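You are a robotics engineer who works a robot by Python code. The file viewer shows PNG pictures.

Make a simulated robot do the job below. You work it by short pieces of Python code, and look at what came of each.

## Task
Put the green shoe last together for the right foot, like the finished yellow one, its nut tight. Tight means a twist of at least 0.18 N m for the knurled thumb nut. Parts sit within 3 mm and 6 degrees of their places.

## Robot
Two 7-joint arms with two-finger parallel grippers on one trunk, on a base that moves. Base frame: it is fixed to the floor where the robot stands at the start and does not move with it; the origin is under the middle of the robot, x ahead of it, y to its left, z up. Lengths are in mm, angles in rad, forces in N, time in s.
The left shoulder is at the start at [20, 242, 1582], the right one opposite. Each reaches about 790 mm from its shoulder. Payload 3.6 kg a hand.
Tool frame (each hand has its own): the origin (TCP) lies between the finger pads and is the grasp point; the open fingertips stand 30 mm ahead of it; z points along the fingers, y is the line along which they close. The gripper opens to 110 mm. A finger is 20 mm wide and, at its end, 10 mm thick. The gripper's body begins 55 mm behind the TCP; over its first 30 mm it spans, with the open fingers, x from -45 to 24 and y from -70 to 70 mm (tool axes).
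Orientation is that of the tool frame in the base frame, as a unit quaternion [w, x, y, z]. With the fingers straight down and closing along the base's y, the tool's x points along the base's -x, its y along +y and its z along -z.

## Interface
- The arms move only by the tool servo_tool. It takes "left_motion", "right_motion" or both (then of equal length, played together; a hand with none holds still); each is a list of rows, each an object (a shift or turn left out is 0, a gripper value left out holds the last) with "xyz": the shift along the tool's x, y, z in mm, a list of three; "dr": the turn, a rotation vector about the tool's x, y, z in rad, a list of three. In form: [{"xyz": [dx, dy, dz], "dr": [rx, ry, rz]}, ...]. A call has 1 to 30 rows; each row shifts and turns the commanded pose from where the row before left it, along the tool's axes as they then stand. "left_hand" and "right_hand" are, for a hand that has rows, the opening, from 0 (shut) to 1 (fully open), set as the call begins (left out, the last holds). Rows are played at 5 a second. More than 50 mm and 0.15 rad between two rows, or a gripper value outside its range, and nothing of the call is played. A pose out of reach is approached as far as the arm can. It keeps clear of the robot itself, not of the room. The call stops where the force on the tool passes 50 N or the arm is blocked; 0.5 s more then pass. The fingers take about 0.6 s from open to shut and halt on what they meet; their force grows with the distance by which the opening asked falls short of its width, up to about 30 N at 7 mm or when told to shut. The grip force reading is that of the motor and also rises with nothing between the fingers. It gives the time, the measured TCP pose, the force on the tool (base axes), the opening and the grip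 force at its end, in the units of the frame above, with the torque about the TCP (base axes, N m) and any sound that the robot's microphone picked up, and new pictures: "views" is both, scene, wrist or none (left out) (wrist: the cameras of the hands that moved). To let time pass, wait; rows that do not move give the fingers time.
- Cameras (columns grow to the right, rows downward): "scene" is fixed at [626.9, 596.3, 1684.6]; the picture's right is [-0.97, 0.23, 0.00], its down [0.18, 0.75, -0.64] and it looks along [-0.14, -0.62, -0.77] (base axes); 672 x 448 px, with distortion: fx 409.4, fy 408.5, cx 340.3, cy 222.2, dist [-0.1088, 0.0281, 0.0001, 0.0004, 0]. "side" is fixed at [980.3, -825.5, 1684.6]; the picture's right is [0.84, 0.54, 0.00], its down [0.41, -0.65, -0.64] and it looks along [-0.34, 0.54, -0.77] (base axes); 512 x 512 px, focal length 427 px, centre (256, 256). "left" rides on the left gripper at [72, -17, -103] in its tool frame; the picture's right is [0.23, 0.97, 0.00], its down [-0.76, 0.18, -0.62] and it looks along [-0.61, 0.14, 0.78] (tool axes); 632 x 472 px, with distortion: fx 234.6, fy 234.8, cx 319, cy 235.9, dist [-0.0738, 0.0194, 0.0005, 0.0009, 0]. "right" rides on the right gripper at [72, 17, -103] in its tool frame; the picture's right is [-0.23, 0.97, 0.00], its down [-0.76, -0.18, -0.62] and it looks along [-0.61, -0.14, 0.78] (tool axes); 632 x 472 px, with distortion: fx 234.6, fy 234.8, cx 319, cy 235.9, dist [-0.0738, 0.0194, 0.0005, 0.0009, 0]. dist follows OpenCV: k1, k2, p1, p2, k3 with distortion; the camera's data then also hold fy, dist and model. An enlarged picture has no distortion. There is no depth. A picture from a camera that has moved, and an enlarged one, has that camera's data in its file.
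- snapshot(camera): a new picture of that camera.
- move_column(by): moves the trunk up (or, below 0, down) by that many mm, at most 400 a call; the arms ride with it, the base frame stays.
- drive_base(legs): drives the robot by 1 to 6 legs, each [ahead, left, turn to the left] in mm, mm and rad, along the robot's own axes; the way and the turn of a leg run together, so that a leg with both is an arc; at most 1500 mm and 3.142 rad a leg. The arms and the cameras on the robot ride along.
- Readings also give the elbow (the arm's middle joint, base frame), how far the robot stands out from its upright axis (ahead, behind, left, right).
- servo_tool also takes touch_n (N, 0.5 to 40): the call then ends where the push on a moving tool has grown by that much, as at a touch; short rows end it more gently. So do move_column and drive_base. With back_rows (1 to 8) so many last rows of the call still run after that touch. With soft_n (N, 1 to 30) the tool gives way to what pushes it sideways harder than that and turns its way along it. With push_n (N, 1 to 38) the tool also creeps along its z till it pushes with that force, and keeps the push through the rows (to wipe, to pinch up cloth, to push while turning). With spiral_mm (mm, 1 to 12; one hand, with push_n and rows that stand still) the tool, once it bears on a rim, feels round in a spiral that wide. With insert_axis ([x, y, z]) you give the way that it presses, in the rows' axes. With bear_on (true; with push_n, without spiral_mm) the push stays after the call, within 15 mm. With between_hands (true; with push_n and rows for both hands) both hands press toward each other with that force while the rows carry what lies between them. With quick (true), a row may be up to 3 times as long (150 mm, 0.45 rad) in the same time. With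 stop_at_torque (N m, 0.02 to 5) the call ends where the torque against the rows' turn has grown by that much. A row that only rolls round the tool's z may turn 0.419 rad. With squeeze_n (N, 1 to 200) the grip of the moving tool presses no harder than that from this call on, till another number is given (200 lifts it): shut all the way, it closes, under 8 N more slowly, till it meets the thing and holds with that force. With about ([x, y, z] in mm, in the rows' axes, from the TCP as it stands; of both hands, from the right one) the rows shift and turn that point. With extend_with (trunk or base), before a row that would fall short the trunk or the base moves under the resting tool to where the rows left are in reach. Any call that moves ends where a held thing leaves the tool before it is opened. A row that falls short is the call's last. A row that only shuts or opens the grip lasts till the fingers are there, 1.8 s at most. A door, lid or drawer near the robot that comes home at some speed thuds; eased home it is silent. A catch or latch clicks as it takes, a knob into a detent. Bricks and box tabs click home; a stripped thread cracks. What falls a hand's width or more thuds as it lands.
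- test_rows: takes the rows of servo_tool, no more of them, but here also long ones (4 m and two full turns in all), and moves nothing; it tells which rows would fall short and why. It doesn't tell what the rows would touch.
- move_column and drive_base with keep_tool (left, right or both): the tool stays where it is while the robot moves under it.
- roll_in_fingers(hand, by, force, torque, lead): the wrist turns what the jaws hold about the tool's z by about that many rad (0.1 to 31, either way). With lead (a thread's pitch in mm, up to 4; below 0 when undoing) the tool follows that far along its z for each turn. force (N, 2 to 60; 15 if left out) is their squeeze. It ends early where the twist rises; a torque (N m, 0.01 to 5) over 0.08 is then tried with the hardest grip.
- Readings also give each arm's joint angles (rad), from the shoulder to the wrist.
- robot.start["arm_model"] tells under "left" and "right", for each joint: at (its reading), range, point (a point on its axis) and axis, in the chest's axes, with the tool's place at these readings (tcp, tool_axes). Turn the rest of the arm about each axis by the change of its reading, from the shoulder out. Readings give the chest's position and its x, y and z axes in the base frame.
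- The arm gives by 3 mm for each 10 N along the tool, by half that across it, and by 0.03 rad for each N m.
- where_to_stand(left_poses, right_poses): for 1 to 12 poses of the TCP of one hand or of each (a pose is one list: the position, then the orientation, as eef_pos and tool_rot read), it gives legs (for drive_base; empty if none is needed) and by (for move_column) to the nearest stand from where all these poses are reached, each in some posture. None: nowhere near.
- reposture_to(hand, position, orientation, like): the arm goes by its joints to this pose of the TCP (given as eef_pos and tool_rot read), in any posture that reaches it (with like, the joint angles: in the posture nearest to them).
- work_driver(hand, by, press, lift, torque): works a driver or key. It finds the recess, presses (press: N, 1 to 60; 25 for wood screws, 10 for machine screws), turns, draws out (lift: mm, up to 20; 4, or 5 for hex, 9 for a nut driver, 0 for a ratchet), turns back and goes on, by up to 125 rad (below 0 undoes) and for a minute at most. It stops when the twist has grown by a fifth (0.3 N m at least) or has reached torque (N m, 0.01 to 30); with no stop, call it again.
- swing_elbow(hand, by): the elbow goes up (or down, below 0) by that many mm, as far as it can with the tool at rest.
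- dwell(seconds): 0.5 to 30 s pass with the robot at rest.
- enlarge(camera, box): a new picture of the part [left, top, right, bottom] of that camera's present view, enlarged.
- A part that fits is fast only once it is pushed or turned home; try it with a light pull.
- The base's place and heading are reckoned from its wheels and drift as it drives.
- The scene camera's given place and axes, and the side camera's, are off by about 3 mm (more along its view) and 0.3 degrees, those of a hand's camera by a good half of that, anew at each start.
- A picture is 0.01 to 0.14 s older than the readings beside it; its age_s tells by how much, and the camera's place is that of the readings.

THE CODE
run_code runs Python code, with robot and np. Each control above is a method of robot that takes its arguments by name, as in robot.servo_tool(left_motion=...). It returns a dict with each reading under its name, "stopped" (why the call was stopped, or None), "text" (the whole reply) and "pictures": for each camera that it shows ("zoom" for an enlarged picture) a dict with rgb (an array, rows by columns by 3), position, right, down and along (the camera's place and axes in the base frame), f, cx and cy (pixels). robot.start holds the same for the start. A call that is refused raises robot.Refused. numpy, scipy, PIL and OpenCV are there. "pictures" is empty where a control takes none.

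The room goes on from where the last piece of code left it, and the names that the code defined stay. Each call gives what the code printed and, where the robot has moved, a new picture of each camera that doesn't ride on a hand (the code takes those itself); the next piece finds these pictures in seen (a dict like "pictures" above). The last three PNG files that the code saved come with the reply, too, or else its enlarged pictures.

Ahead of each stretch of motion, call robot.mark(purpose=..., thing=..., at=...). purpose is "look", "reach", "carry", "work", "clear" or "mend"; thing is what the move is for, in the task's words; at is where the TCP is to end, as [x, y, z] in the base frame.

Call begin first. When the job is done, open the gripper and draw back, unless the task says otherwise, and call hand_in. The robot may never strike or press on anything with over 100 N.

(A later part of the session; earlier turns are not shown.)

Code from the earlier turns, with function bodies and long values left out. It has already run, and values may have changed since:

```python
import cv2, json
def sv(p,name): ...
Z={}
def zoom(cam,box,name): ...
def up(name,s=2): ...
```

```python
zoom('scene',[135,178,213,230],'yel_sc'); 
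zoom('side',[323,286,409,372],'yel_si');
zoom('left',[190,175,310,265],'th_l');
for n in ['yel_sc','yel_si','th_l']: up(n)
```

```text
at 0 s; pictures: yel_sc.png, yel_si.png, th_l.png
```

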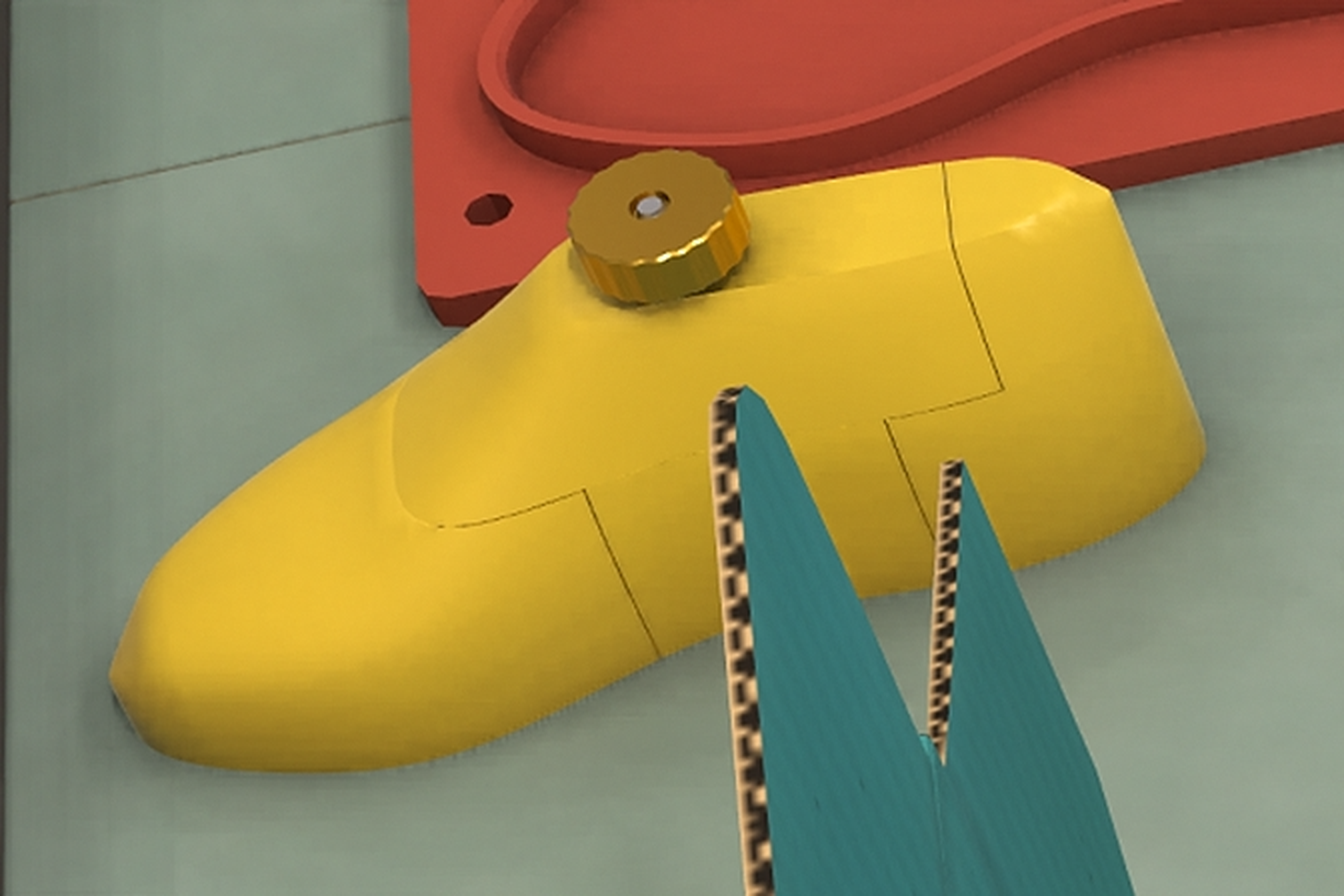

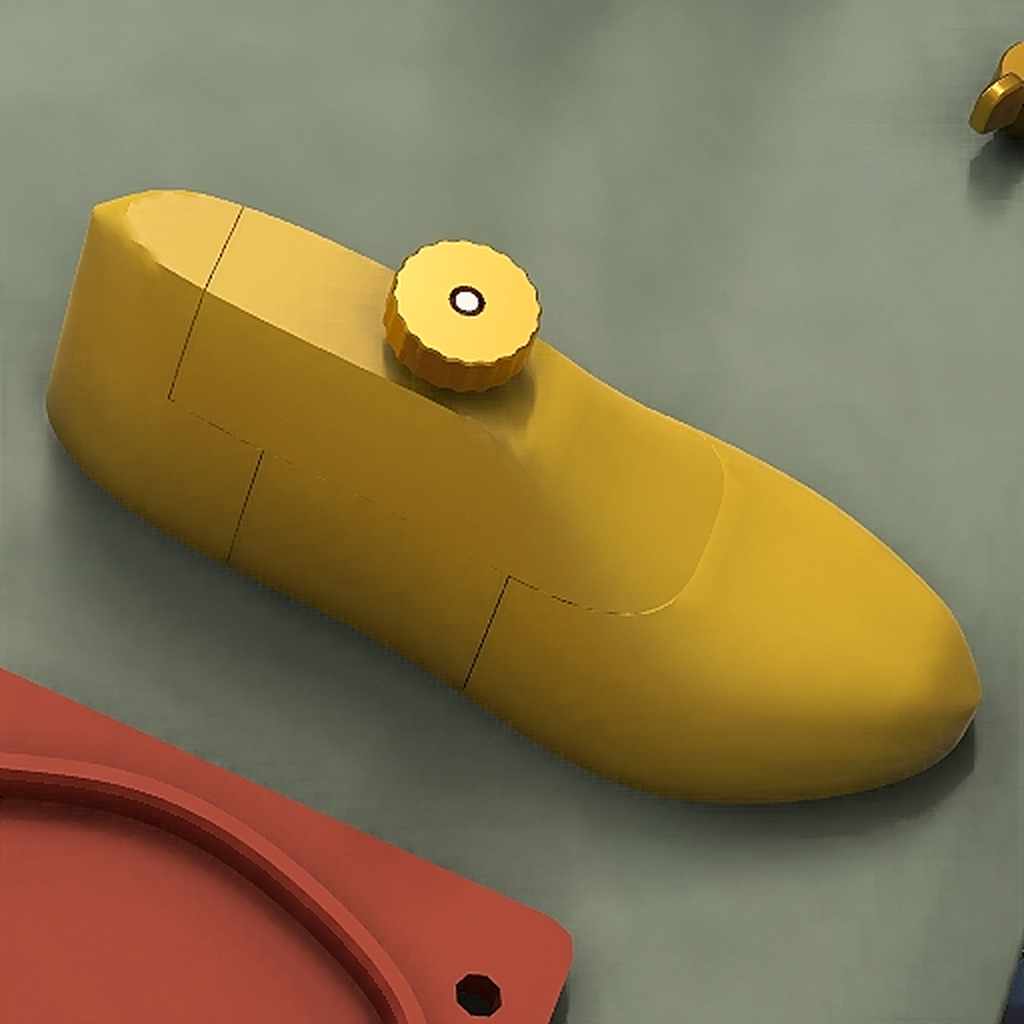

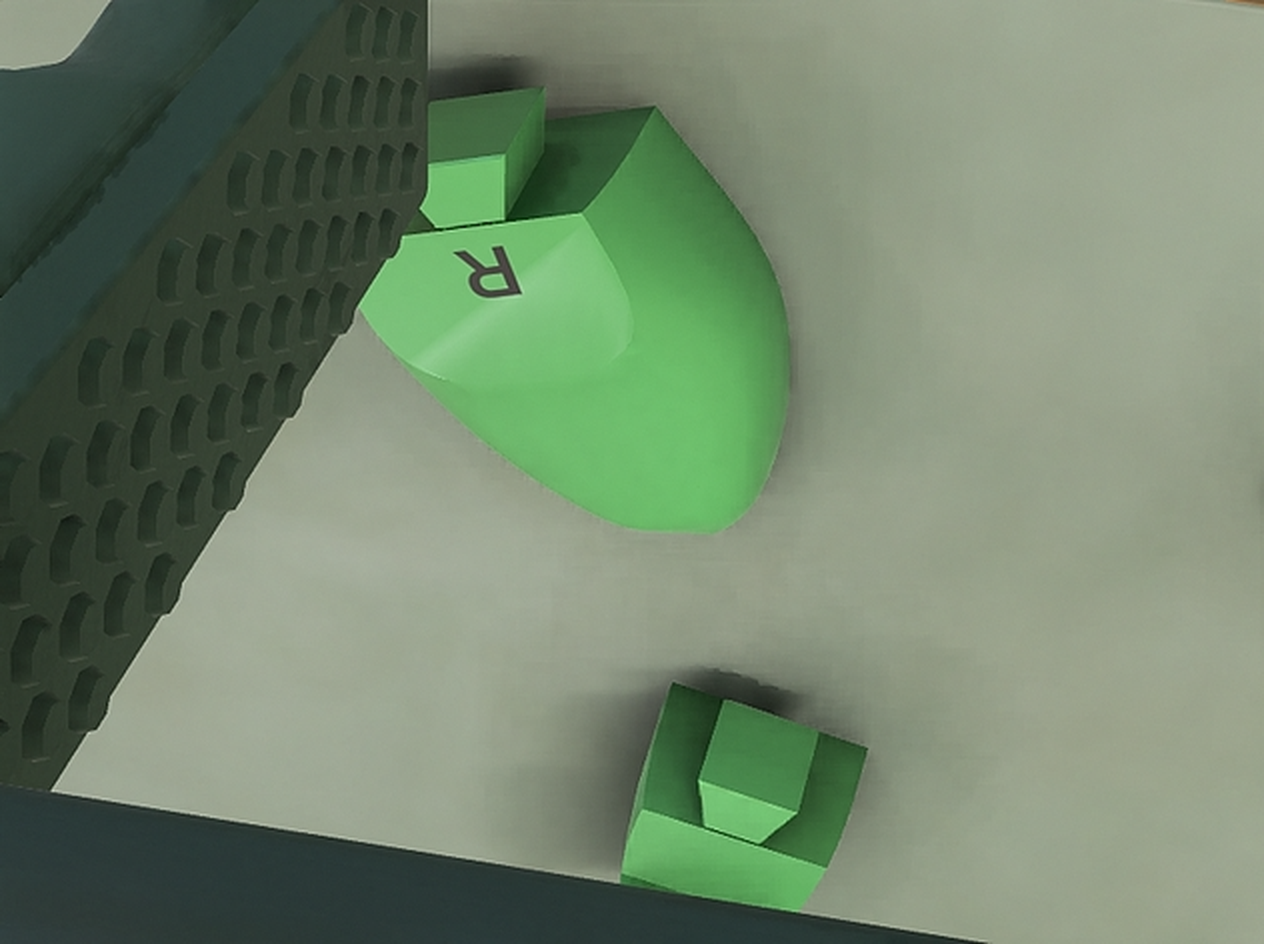

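```python
from scipy.spatial.transform import Rotation as Rot
from scipy.optimize import least_squares
np.set_printoptions(precision=2,suppress=True,linewidth=150)
OBS={
'mid_sc':dict(Tnb=(469,322),Mnb=(568,300),Inb=(551,368),Ina=(716,331),Mna=(665,279),Tna=(801,248),Tpa=(849,510),Mpa=(741,533),Ipa=(755,461),Ipb=(589,499),Mpb=(640,555),Tpb=(546,577),Bpb=(575,792),Bpa=(906,713),stud=(605,183)),
'mid_si':dict(Tpa=(464,212),Mpa=(582,260),Ipa=(493,324),Ipb=(678,397),Mpb=(691,304),Tpb=(793,346),Tnb=(597,680),Mnb=(485,634),Inb=(572,567),Ina=(389,491),Mna=(373,587),Tna=(220,523),Bna=(191,729),Bnb=(618,910),Bpb=(798,577),stud=(540,196)),
'mid_r':dict(Tna=(389,440),Mna=(416,582),Ina=(523,519),Inb=(552,679),Mnb=(436,675),Tnb=(456,767),Tpb=(906,647),Mpb=(893,556),Ipb=(786,618),Ipa=(762,456),Mpa=(881,458),Tpa=(866,346),Bpa=(768,147),Bna=(318,232),stud=(751,793)),
'toe_sc':dict(tTr=(771,69),tTl=(976,311),tDr=(922,106),tDl=(1018,216),tDlb=(1021,351),tBl=(997,540),tNr=(864,170),tNl=(917,236)),
'toe_si':dict(tTl=(267,261),tTr=(199,510),tDl=(158,301),tDr=(122,415),tDrb=(125,568),tBr=(192,759),tNl=(241,338),tNr=(223,403)),
'toe_r':dict(tTr=(462,423),tTl=(901,173),tDr=(582,243),tDl=(790,121),tDrb=(449,204),tDlb=(645,87),tBr=(250,371),tNr=(642,316),tNl=(760,248)),
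'th_l':dict(tTl=(583,213),tDl=(505,155),tDlb=(544,87),tBl=(655,106),hTn=(642,810),hTp=(826,868),hDn=(699,780),hDp=(798,812),hDnb=(724,700),hDpb=(819,732),hBn=(673,683),hBp=(868,748)),
'heel_sc':dict(hUn=(610,168),hUp=(592,319),hTn=(821,254),hTp=(794,537),hSp=(621,521),hDn=(922,314),hDp=(910,462),hDpb=(933,591),hBp=(831,751),hNn=(819,346),hNp=(811,433),hK=(378,273)),
'heel_si':dict(hUn=(508,315),hUp=(623,226),hTn=(311,437),hTp=(524,274),hSn=(443,516),hDn=(279,354),hDp=(391,269),hDnb=(262,504),hBn=(272,677),hK=(729,409)),
'heel_r':dict(hUn=(755,654),hUp=(958,651),hTn=(598,363),hTp=(968,358),hSn=(519,532),hSp=(849,528),hDn=(731,252),hDp=(930,249),hDnb=(579,158),hDpb=(770,156),hBn=(357,217),hNn=(718,356),hNp=(832,354),hK=(700,838)),
'cov_sc':dict(hole=(660,398),cUb=(680,742),cUa=(830,690),cBb=(638,826)),
'cov_si':dict(hole=(543,402),cUa=(575,206),cUb=(717,248),cBb=(733,430)),
'cov_l':dict(hole=(650,586),cUb=(978,678)),
}
def camof(n): return {'sc':'scene','si':'side','r':'right','l':'left'}[n.split('_')[-1]]
def Rcam(p):
    M=np.array([p['right'],p['down'],p['along']],float); U,_,V=np.linalg.svd(M); return U@V
def proj(p,X,c=np.zeros(6),s=2):
    R=Rcam(p)@Rot.from_rotvec(c[3:]).as_matrix().T
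    q=(np.atleast_2d(X)-(p['position']+c[:3]))@R.T
    return np.squeeze(np.stack([p['f']*q[:,0]/q[:,2]+p['cx'],p['f']*q[:,1]/q[:,2]+p['cy']],1)*s)
def ray(p,uv,c=np.zeros(6),s=2):
    R=Rcam(p)@Rot.from_rotvec(c[3:]).as_matrix().T
    d=R.T@np.array([(uv[0]/s-p['cx'])/p['f'],(uv[1]/s-p['cy'])/p['f'],1]); return p['position']+c[:3],d/np.linalg.norm(d)
def tri(rays):
    A=sum(np.eye(3)-np.outer(d,d) for o,d in rays); b=sum((np.eye(3)-np.outer(d,d))@o for o,d in rays); return np.linalg.solve(A,b)
names=sorted({k for o in OBS.values() for k in o}); cams=['scene','side','right','left']
X0=np.array([tri([ray(Z[n],o[k]) for n,o in OBS.items() if k in o]) for k in names])
sig={'scene':[3,3,3,.005,.005,.005],'side':[3,3,3,.005,.005,.005],'right':[1.7]*3+[.003]*3,'left':[1.7]*3+[.003]*3}
def res(v):
    C={c:v[6*i:6*i+6]*np.array(sig[c]) for i,c in enumerate(cams)}; X=v[24:].reshape(-1,3); out=list(v[:24])
    for n,o in OBS.items():
        idx=[names.index(k) for k in o]
        out+=list(((proj(Z[n],X[idx],C[camof(n)])-np.array(list(o.values())))/1.5).ravel())
    return np.array(out)
s=least_squares(res,np.r_[np.zeros(24),X0.ravel()])
C={c:s.x[6*i:6*i+6]*np.array(sig[c]) for i,c in enumerate(cams)}; P=dict(zip(names,s.x[24:].reshape(-1,3)))
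print('rms',np.sqrt(np.mean(s.fun[24:]**2))*1.5, np.abs(s.fun[24:]).max()*1.5)
for c in cams: print(c,C[c][:3],np.degrees(C[c][3:]))
for k in names: print(k,P[k])
cov=np.linalg.inv(s.jac.T@s.jac); i=24+3*names.index('stud'); print(np.sqrt(np.diag(cov)[i:i+3]))
zoom('scene',[213,103,249,127],'nut_sc'); zoom('side',[169,431,201,463],'nut_si'); zoom('right',[200,250,264,298],'nut_r')
for n in ['nut_sc','nut_si','nut_r']: up(n)
```

```text
rms 0.5541751958333446 2.4942223969987936
scene [-0.22 -0.65 -2.28] [-0.21 -0.12  0.14]
side [ 0.69 -1.44  0.31] [ 0.1   0.07 -0.01]
right [-0.25  0.15 -0.53] [-0.05 -0.03 -0.09]
left [0.1  0.52 1.16] [ 0.09 -0.01  0.08]
Bna [ 630.26 -295.95  802.5 ]
Bnb [ -5161.2   10171.17 -16443.42]
Bpa [ 631.19 -246.24  802.33]
Bpb [ 675.55 -242.43  801.95]
Ina [ 646.89 -282.38  842.09]
Inb [ 668.61 -280.57  842.03]
Ipa [ 644.54 -257.24  842.21]
Ipb [ 666.32 -255.22  842.1 ]
Mna [ 652.3  -294.08  842.02]
Mnb [ 665.3  -292.91  841.87]
Mpa [ 647.9  -244.73  842.08]
Mpb [ 660.94 -243.65  842.04]
Tna [ 633.97 -295.53  841.92]
Tnb [ 678.36 -291.71  841.87]
Tpa [ 633.69 -245.92  841.99]
Tpb [ 673.18 -242.55  842.03]
cBb [629.33 328.32 801.72]
cUa [601.   325.73 830.56]
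cUb [621.82 327.79 830.43]
hBn [632.81 -44.22 802.57]
hBp [642.25  -0.71 802.4 ]
hDn [623.1  -30.99 841.54]
hDnb [623.02 -31.05 816.14]
hDp [627.46 -10.68 841.59]
hDpb [627.55 -10.56 816.12]
hK [681.78 -32.98 865.01]
hNn [635.41 -29.15 841.67]
hNp [637.95 -17.28 841.67]
hSn [652.87 -45.07 842.15]
hSp [660.46  -9.75 842.23]
hTn [633.28 -41.74 842.06]
hTp [641.67  -3.21 842.02]
hUn [654.57 -37.72 870.04]
hUp [659.01 -17.17 870.16]
hole [616.06 282.25 830.47]
stud [ 656.51 -268.75  883.93]
tBl [494.96 -55.14 801.56]
tBr [ 513.54 -103.7   802.98]
tDl [488.06 -71.53 841.66]
tDlb [488.04 -71.6  815.96]
tDr [495.54 -90.88 841.68]
tDrb [495.67 -91.04 815.92]
tNl [500.46 -71.51 841.67]
tNr [504.74 -82.67 841.84]
tTl [496.02 -58.52 841.97]
tTr [ 512.21 -100.13  842.05]
[1.42 1.35 1.55]
at 0 s; pictures: nut_sc.png, nut_si.png, nut_r.png
```

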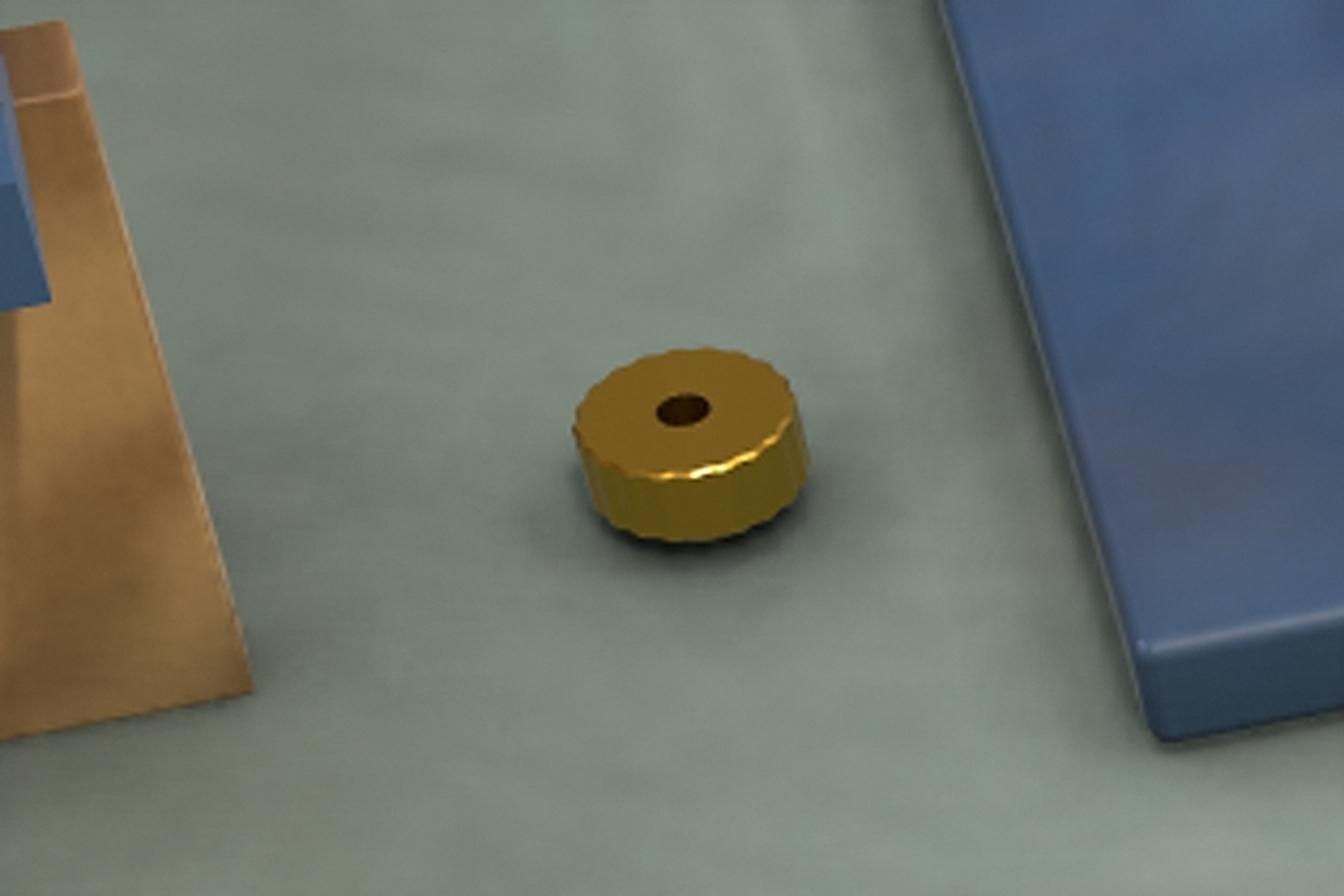

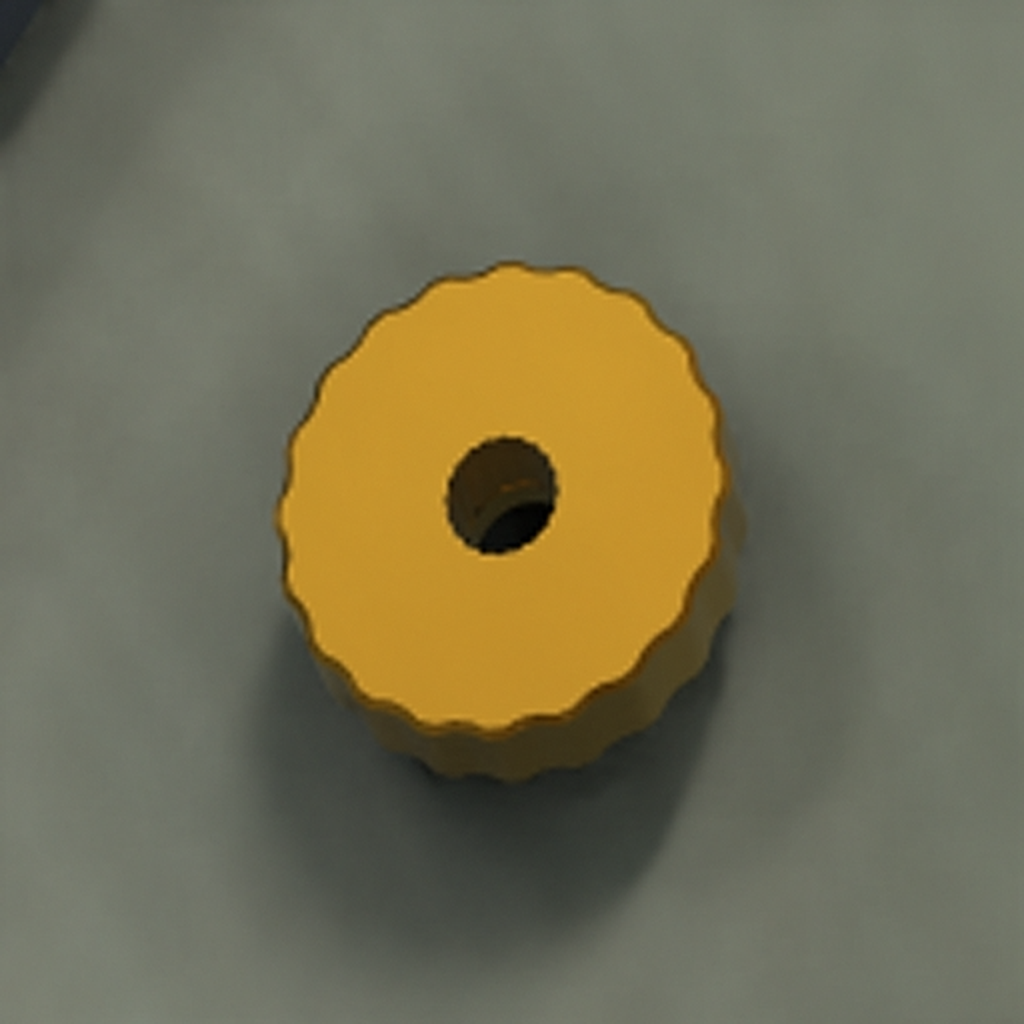

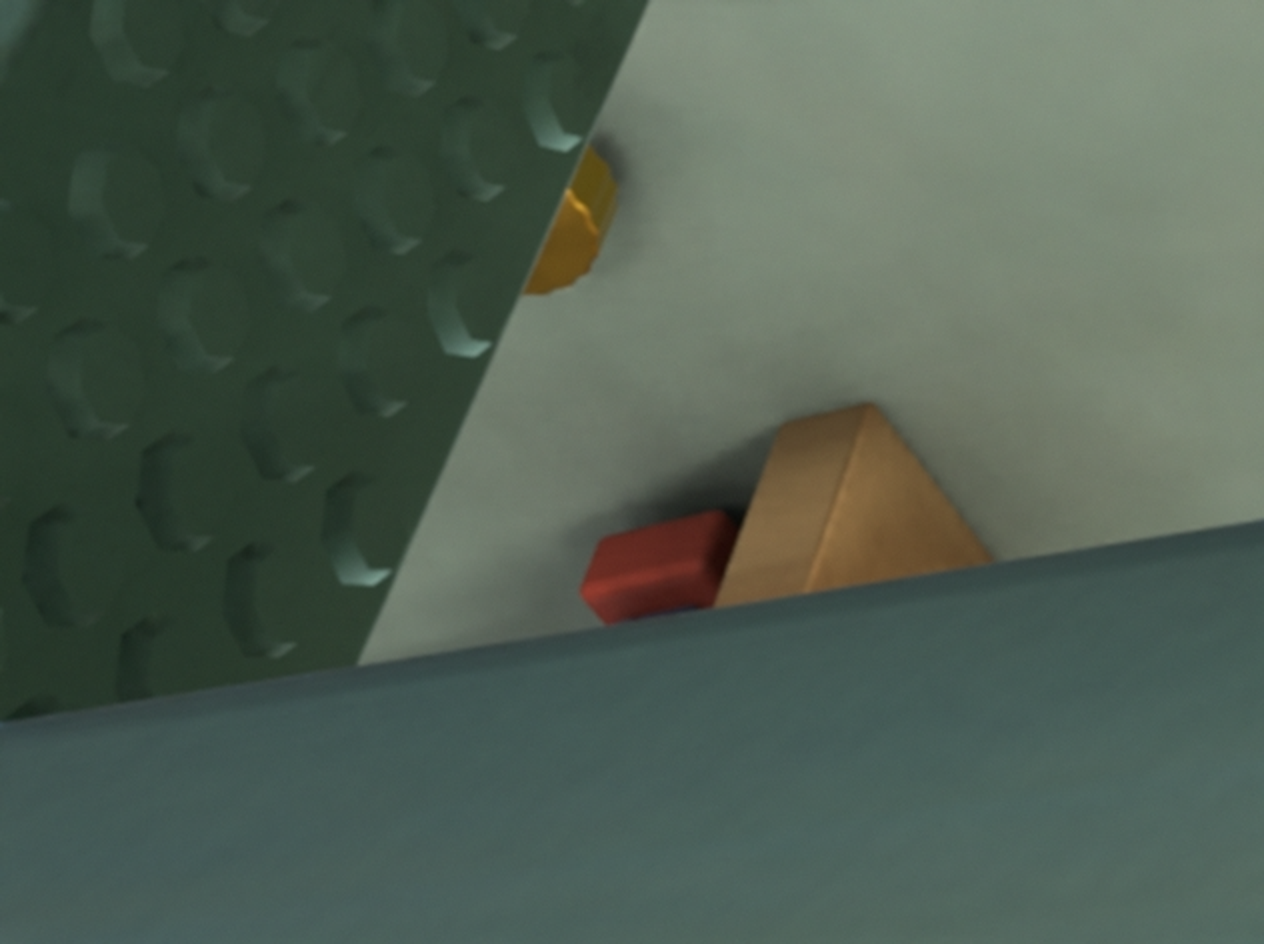

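```python
def T(*obs): # (name,uv)
    rs=[ray(Z[n],uv,C[camof(n)]) for n,uv in obs]; X=tri(rs)
    return X,[round(float(np.linalg.norm(np.cross(X-o,d))),2) for o,d in rs]
def onz(n,uv,z,s=2):
    o,d=ray(Z[n],uv,C[camof(n)],s); return o+d*(z-o[2])/d[2]
print('nut',T(('nut_sc',(683,410)),('nut_si',(502,495))))
nut=T(('nut_sc',(683,410)),('nut_si',(502,495)))[0]
for uv in [(275,518),(729,475),(511,261),(494,736),(446,500),(558,490)]: print(np.linalg.norm(onz('nut_si',uv,nut[2])-nut))
print('yel nut',T(('yel_sc',(649,204)),('yel_si',(467,300))), 'yel stud',T(('yel_sc',(650,206)),('yel_si',(467,301))))
print('yel top',T(('yel_sc',(943,162)),('yel_si',(205,289))))
for dz in [10,11,12,13,14,16,18]: print(dz,proj(Z['nut_sc'],nut+[-1.3,14.9,-dz],C['scene']))
S=robot.start['pictures']
def rayd(p,uv):
    if 'dist' in p:
        K=np.array([[p['f'],0,p['cx']],[0,p['fy'],p['cy']],[0,0,1]]); x=cv2.undistortPoints(np.array([[uv]],float),K,p['dist'])[0,0]
    else: x=[(uv[0]-p['cx'])/p['f'],(uv[1]-p['cy'])/p['f']]
    d=Rcam(p).T@np.array([x[0],x[1],1]); return np.array(p['position']),d/np.linalg.norm(d)
def onzd(p,uv,z):
    o,d=rayd(p,uv); return o+d*(z-o[2])/d[2]
print('edge',onzd(S['scene'],(310,152),802),onzd(S['scene'],(432,440),802),onzd(S['side'],(172,302),802))
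print('post top',tri([rayd(S['scene'],(257,73)),rayd(S['side'],(133,362))]))
print('bar end',tri([rayd(S['scene'],(205,106)),rayd(S['side'],(236,421))]))
print('lid top',tri([rayd(S['scene'],(177,201)),rayd(S['side'],(407,101))]))
print('legs',onzd(S['left'],(211,115),0),onzd(S['left'],(491,160),0),onzd(S['right'],(313,117),0))
print('base front',onzd(S['left'],(335,35),100))
zoom('scene',[350,60,500,220],'g1'); zoom('side',[70,60,210,200],'g2'); zoom('scene',[270,0,400,90],'g3')
for n in ['g1','g2','g3']: up(n)
```

```text
nut (array([ 735.23, -696.1 ,  816.15]), [0.08, 0.08])
13.512273559510358
13.679810342104147
13.498734278911364
13.685144906585652
3.284196925851876
3.4251356844184113
yel nut (array([ 908.  , -275.83,  884.22]), [0.03, 0.03]) yel stud (array([ 908.01, -275.76,  883.8 ]), [0.01, 0.01])
yel top (array([ 864.11, -290.19,  870.08]), [0.01, 0.01])
10 [716.78 546.76]
11 [718.46 553.51]
12 [720.14 560.26]
13 [721.81 567.  ]
14 [723.48 573.73]
16 [726.83 587.18]
18 [730.16 600.59]
edge [ 489.57 -429.1   802.  ] [411.43 475.52 802.  ] [ 495.55 -445.95  802.  ]
post top [ 615.97 -657.77  979.3 ]
bar end [ 807.76 -626.26  902.28]
lid top [ 797.13   77.   1175.92]
legs [ 607.69 -427.87    0.  ] [ 486.89 1027.45    0.  ] [ 600.23 -436.91    0.  ]
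base front [195.62  65.67 100.  ]
at 0 s; pictures: g1.png, g2.png, g3.png
```

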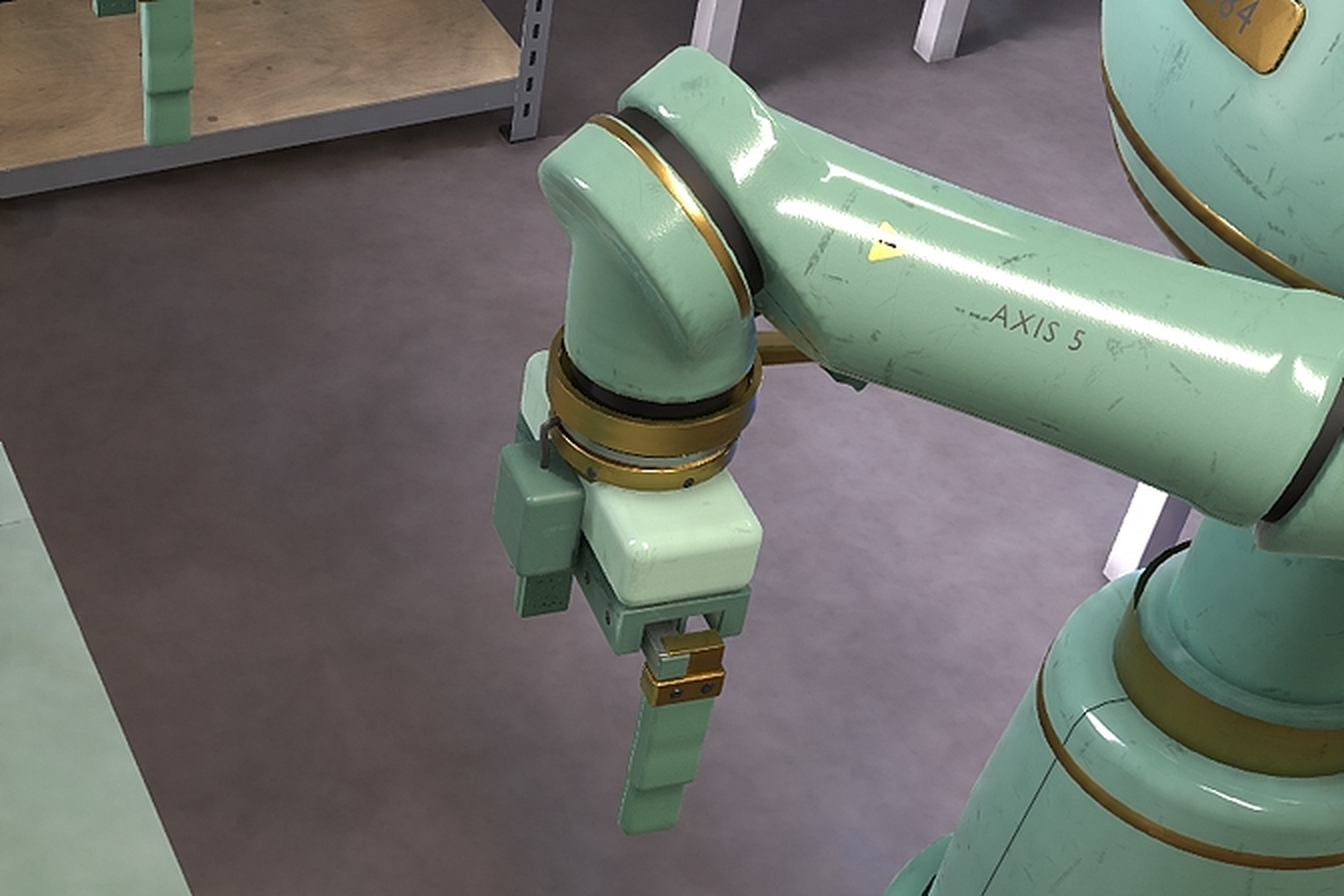

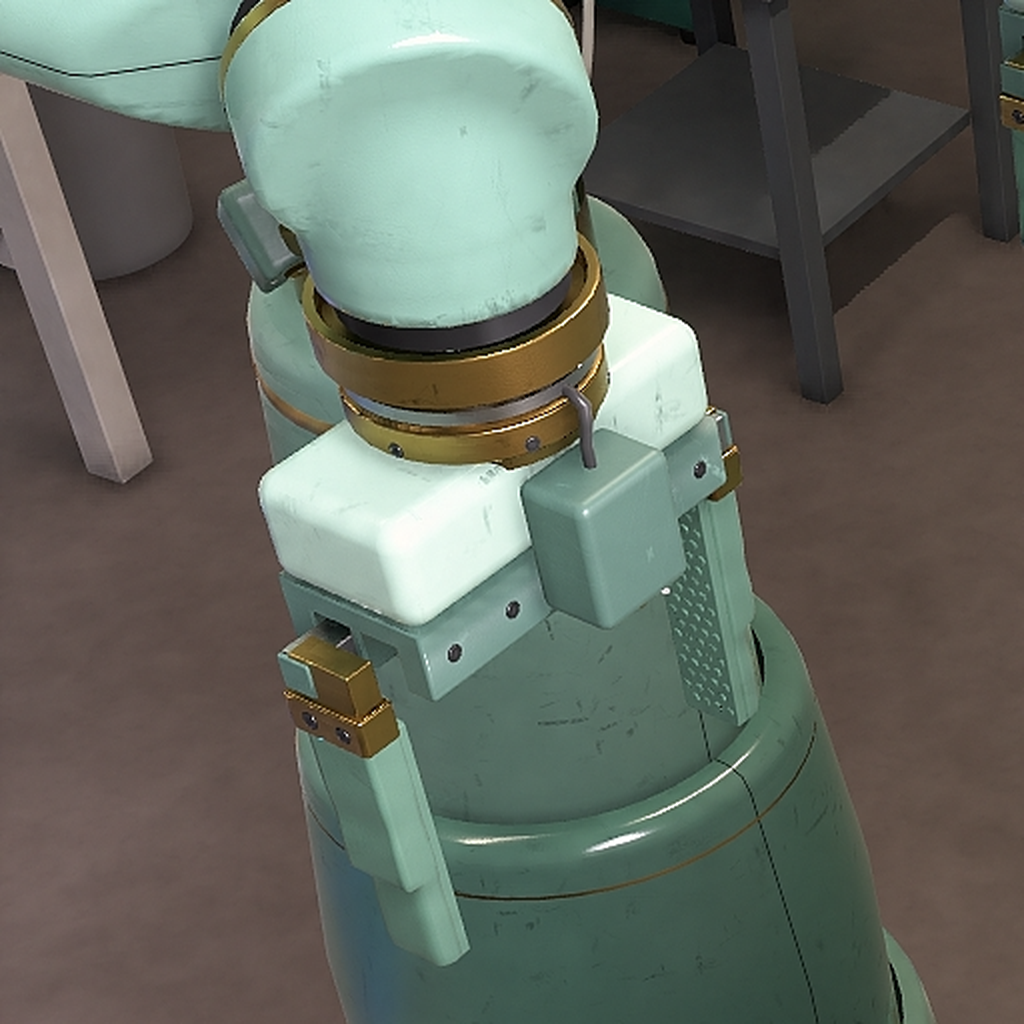

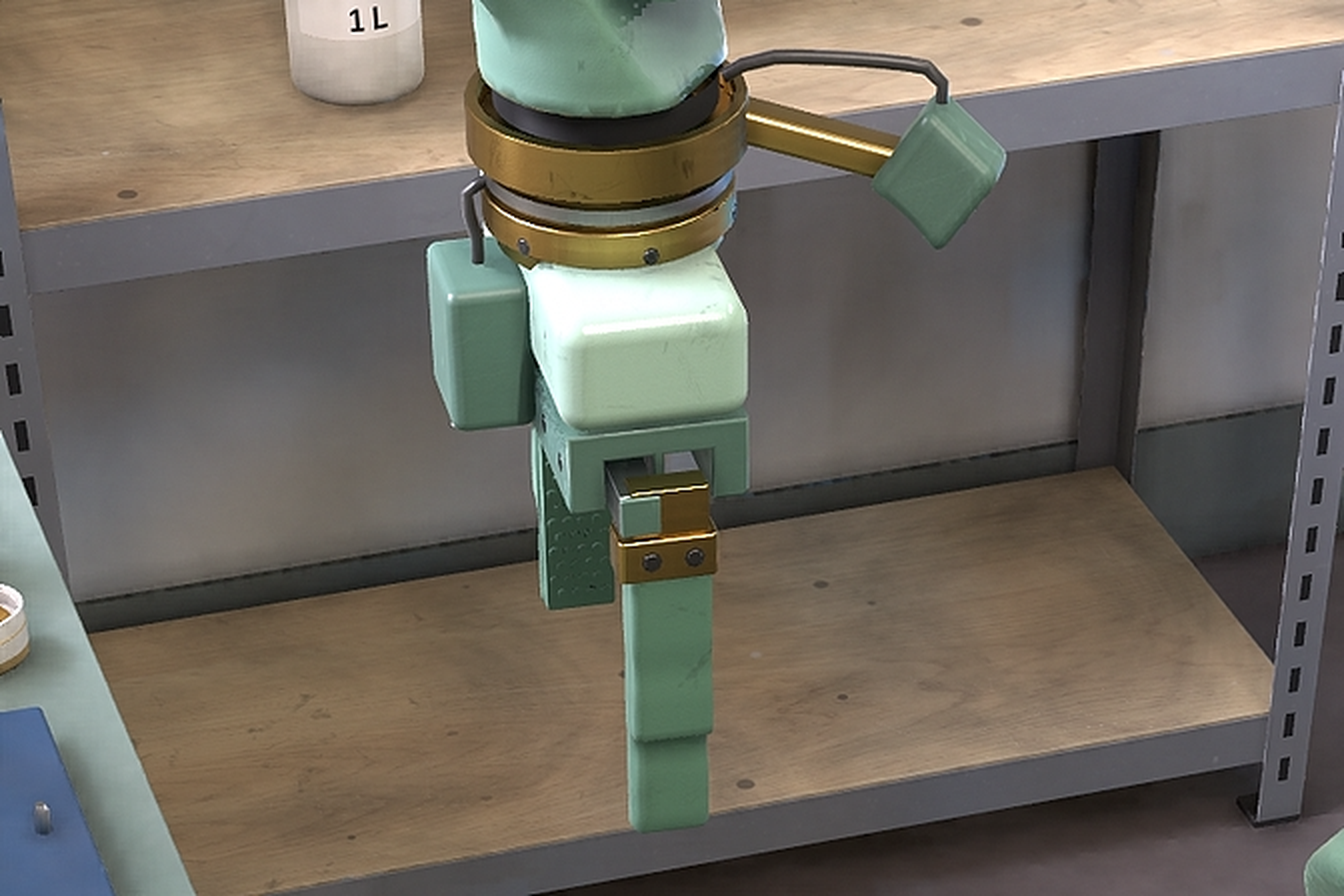

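```python
zoom('scene',[40,190,370,410],'box_sc'); zoom('side',[330,70,520,260],'box_si'); zoom('scene',[170,45,305,135],'post_sc')
for n in ['box_sc','box_si','post_sc']: up(n)
```

```text
Traceback (most recent call last):
  File "code11", line 2, in <module>
    zoom('scene',[40,190,370,410],'box_sc'); zoom('side',[330,70,520,260],'box_si'); zoom('scene',[170,45,305,135],'post_sc')
                                             ~~~~^^^^^^^^^^^^^^^^^^^^^^^^^^^^^^^^^^
  File "code2", line 4, in zoom
    r=robot.enlarge(camera=cam,box=box); p=r['pictures']['zoom']; Z[name]=p; sv(p,name+'.png'); return p
Refused: 520 is not a number from 0 to 512
at 0 s; pictures: box_sc.png
```

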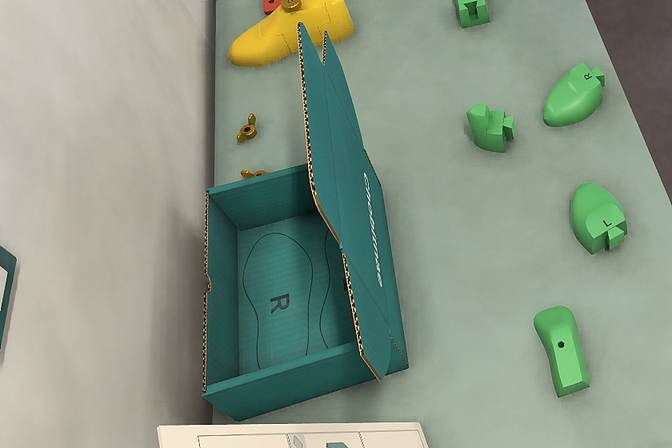

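```python
zoom('side',[320,70,510,260],'box_si'); zoom('scene',[170,45,305,135],'post_sc')
for n in ['box_sc','box_si','post_sc']: up(n)
```

```text
at 0 s; pictures: box_sc.png, box_si.png, post_sc.png
```

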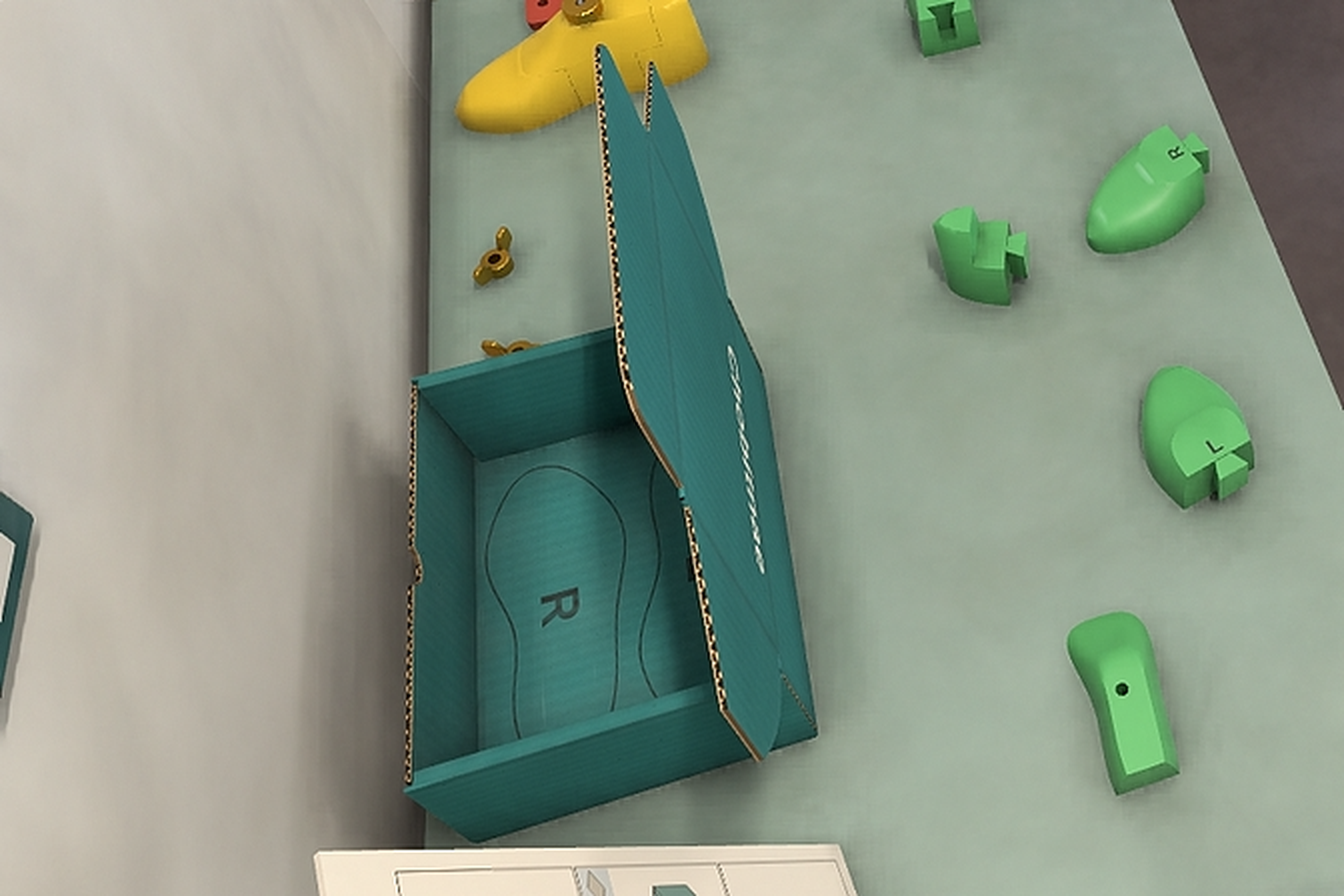

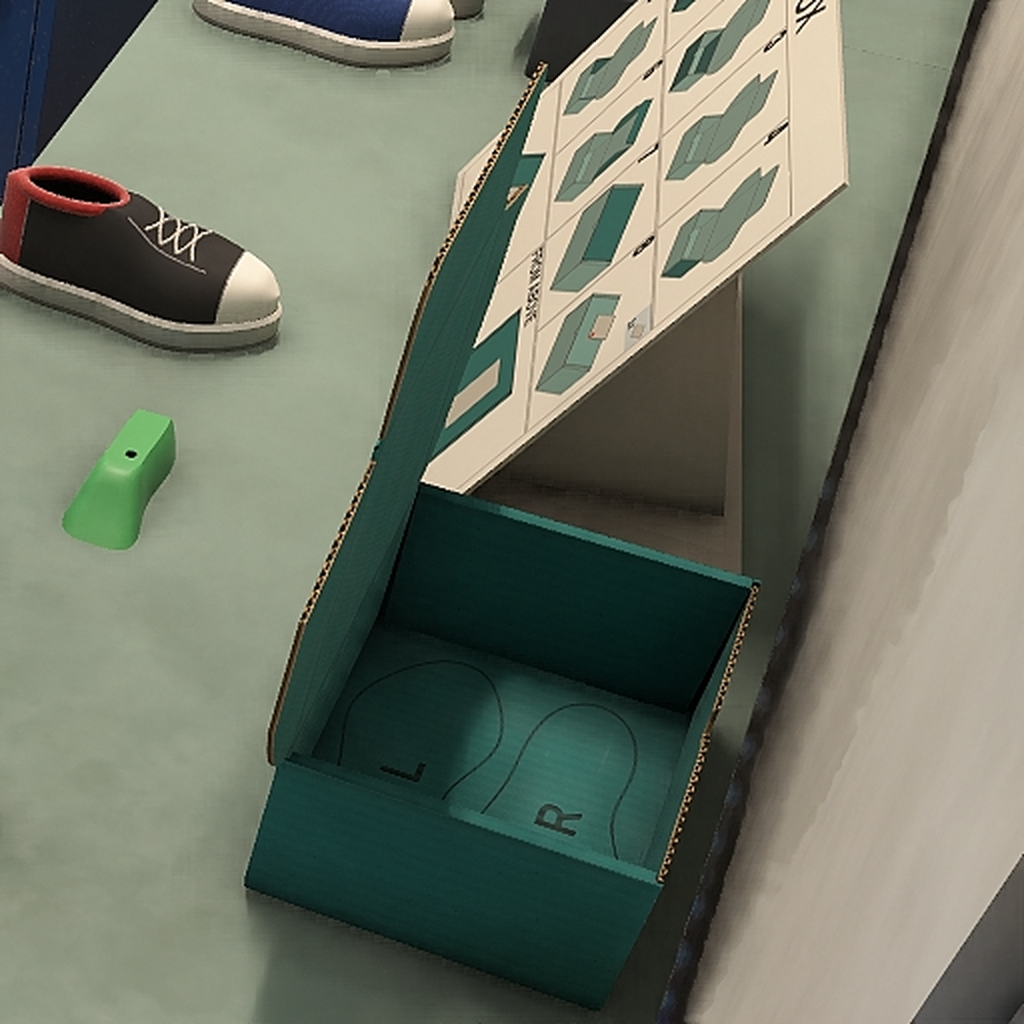

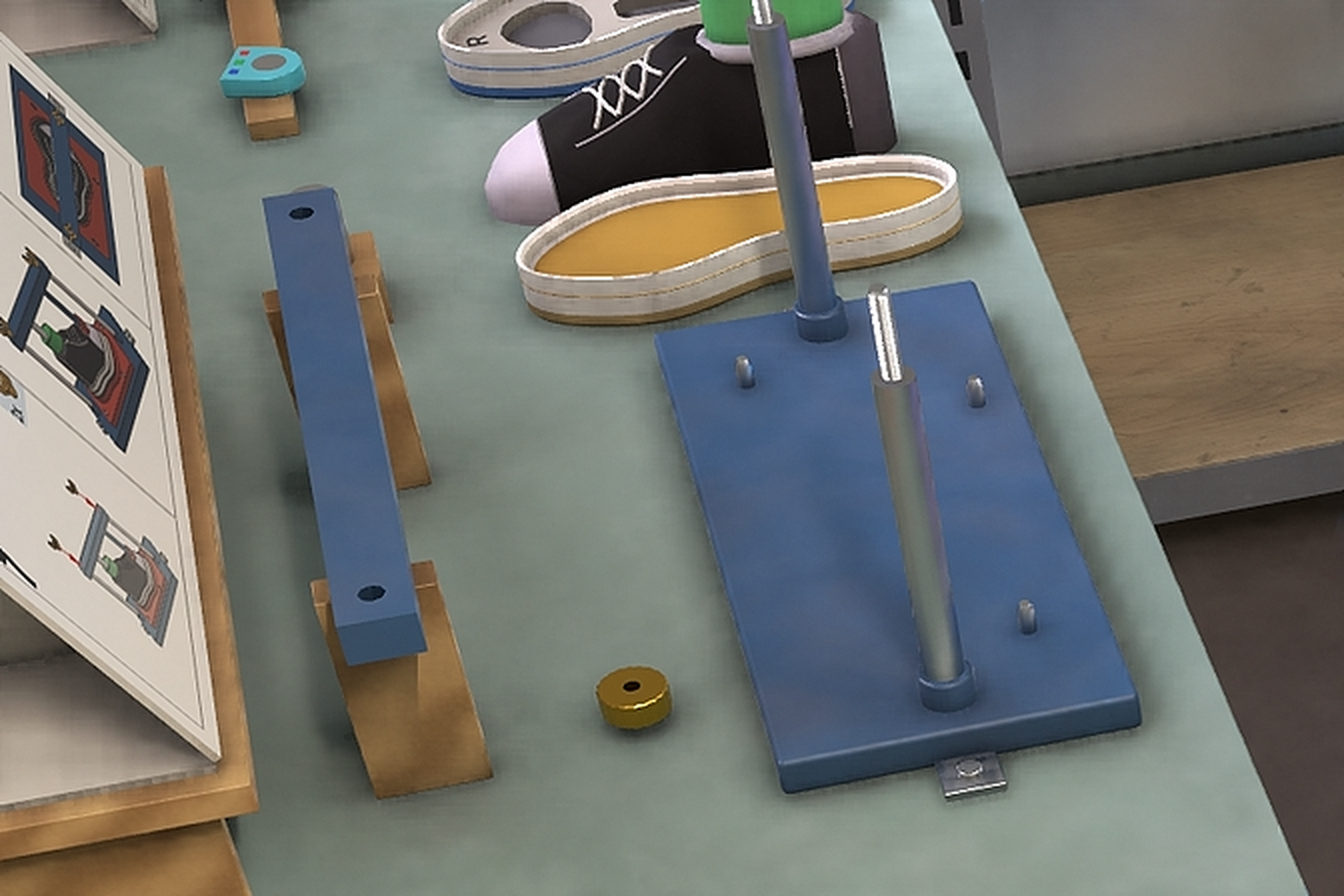

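```python
print('lid',T(('box_sc',(600,45)),('box_si',(436,262))),T(('box_sc',(632,398)),('box_si',(543,64))),T(('box_sc',(652,63)),('box_si',(303,622))),T(('box_sc',(762,372)),('box_si',(246,886))),onz('box_sc',(817,735),802))
print('bar',T(('post_sc',(420,613)),('s_n',(762,428))),T(('post_sc',(336,627)),('s_n',(848,478))),onz('post_sc',(333,187),898))
print('support',onz('post_sc',(493,776),802),'plate',onz('post_sc',(786,794),802),onz('post_sc',(1141,724),802))
print('post',T(('post_sc',(878,289)),('s_n',(146,76))))
def yaw(v): return np.degrees(np.arctan2(v[1],v[0]))
def Rz(a): return Rot.from_euler('z',a,degrees=True).as_matrix()
def H(R,p):
    M=np.eye(4); M[:3,:3]=R; M[:3,3]=p; return M
def ap(M,X): return np.asarray(X)@M[:3,:3].T+M[:3,3]
inv=np.linalg.inv
# part frames: x toward the toe, y to the foot's left, origin on the top plane (z=842)
yb=yaw(P['Tnb']-P['Tna']+P['Tpb']-P['Tpa'])-90
mn=(P['Mna']+P['Mnb'])/2; mp=(P['Mpa']+P['Mpb'])/2; print('block yaw',yb,yaw(mn-mp),np.linalg.norm(mn-mp))
Fb=H(Rz(yb),(mn+mp)/2)
yt=yaw(P['tTl']-P['tTr'])-90; Ft=H(Rz(yt),(P['tTl']+P['tTr'])/2); o=ap(inv(Ft),(P['tDl']+P['tDr']+P['tDlb']+P['tDrb'])/4); Ft[:3,3]=ap(Ft,[0,o[1],0])
yh=yaw(P['hTn']-P['hTp'])-90; Fh=H(Rz(yh),(P['hTn']+P['hTp'])/2); o=ap(inv(Fh),(P['hDn']+P['hDp']+P['hDnb']+P['hDpb'])/4); Fh[:3,3]=ap(Fh,[0,o[1],0])
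P['cBa']=onz('cov_sc',(891,737),802.4);P['cBb']=onz('cov_sc',(638,826),802.4); P['Bnb']=onz('mid_si',(618,910),802)
yc=yaw(P['cUb']-P['cUa']+P['cBb']-P['cBa'])-90; Fc=H(Rz(yc),P['hole']-[0,0,28])
print(yt,yh,yc)
M={}
for k in P:
    F=Fc if k[0]=='c' or k=='hole' else Ft if k[0]=='t' else Fh if k[0]=='h' else Fb
    M[k]=ap(inv(F),P[k]); print(k,M[k])
print('toe outline L',[ap(inv(Ft),onz('toe_sc',uv,802)).round(1)[:2] for uv in [(997,540),(940,605),(880,673),(820,723),(750,765),(680,791),(600,812),(520,827)]])
print('toe outline R',[ap(inv(Ft),onz('toe_si',uv,802)).round(1)[:2] for uv in [(192,759),(270,783),(350,806),(430,820),(510,822),(600,814),(700,793),(800,761),(900,707)]])
print('toe top L',[ap(inv(Ft),onz('toe_sc',uv,842)).round(1)[:2] for uv in [(976,311),(920,353),(860,393),(800,408)]])
print('toe top R',[ap(inv(Ft),onz('toe_si',uv,842)).round(1)[:2] for uv in [(199,510),(260,520),(330,524),(400,514),(448,486)]])
print('heel bottom p',[ap(inv(Fh),onz('heel_sc',uv,802)).round(1)[:2] for uv in [(831,751),(750,746),(670,735),(590,716),(520,686)]])
print('heel bottom n',[ap(inv(Fh),onz('heel_si',uv,802)).round(1)[:2] for uv in [(272,677),(340,723),(420,765),(500,791),(580,802)]])
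print('cover b',[ap(inv(Fc),onz('cov_sc',uv,802.4)).round(1)[:2] for uv in [(638,826),(608,750),(588,670),(574,590),(555,500),(525,420),(480,330),(445,250)]])
print('cover a',[ap(inv(Fc),onz('cov_sc',uv,802.4)).round(1)[:2] for uv in [(891,737),(872,650),(848,550),(825,440),(802,320),(778,210)]])
print('cover top',[ap(inv(Fc),onz('cov_sc',uv,830.4)).round(1)[:2] for uv in [(680,742),(648,640),(622,530),(598,410),(830,690),(805,560),(778,440),(748,320),(634,404),(687,392)]])
```

```text
lid (array([ 804.12,   47.99, 1151.69]), [0.7, 0.7]) (array([ 787.67,  240.46, 1144.61]), [0.35, 0.35]) (array([ 813.39,  -50.53, 1035.88]), [0.48, 0.48]) (array([807.73,  16.2 , 805.72]), [0.62, 0.62]) [786.59 258.51 802.  ]
Traceback (most recent call last):
  File "code13", line 3, in <module>
    print('bar',T(('post_sc',(420,613)),('s_n',(762,428))),T(('post_sc',(336,627)),('s_n',(848,478))),onz('post_sc',(333,187),898))
                ~^^^^^^^^^^^^^^^^^^^^^^^^^^^^^^^^^^^^^^^^^
  File "code10", line 3, in T
    rs=[ray(Z[n],uv,C[camof(n)]) for n,uv in obs]; X=tri(rs)
                      ~~~~~^^^
  File "code9", line 20, in camof
    def camof(n): return {'sc':'scene','si':'side','r':'right','l':'left'}[n.split('_')[-1]]
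                         ~~~~~~~~~~~~~~~~~~~~~~~~~~~~~~~~~~~~~~~~~~~~~~~~~^^^^^^^^^^^^^^^^^^
KeyError: 'n'
at 0 s; pictures: none, as the robot has not moved
```

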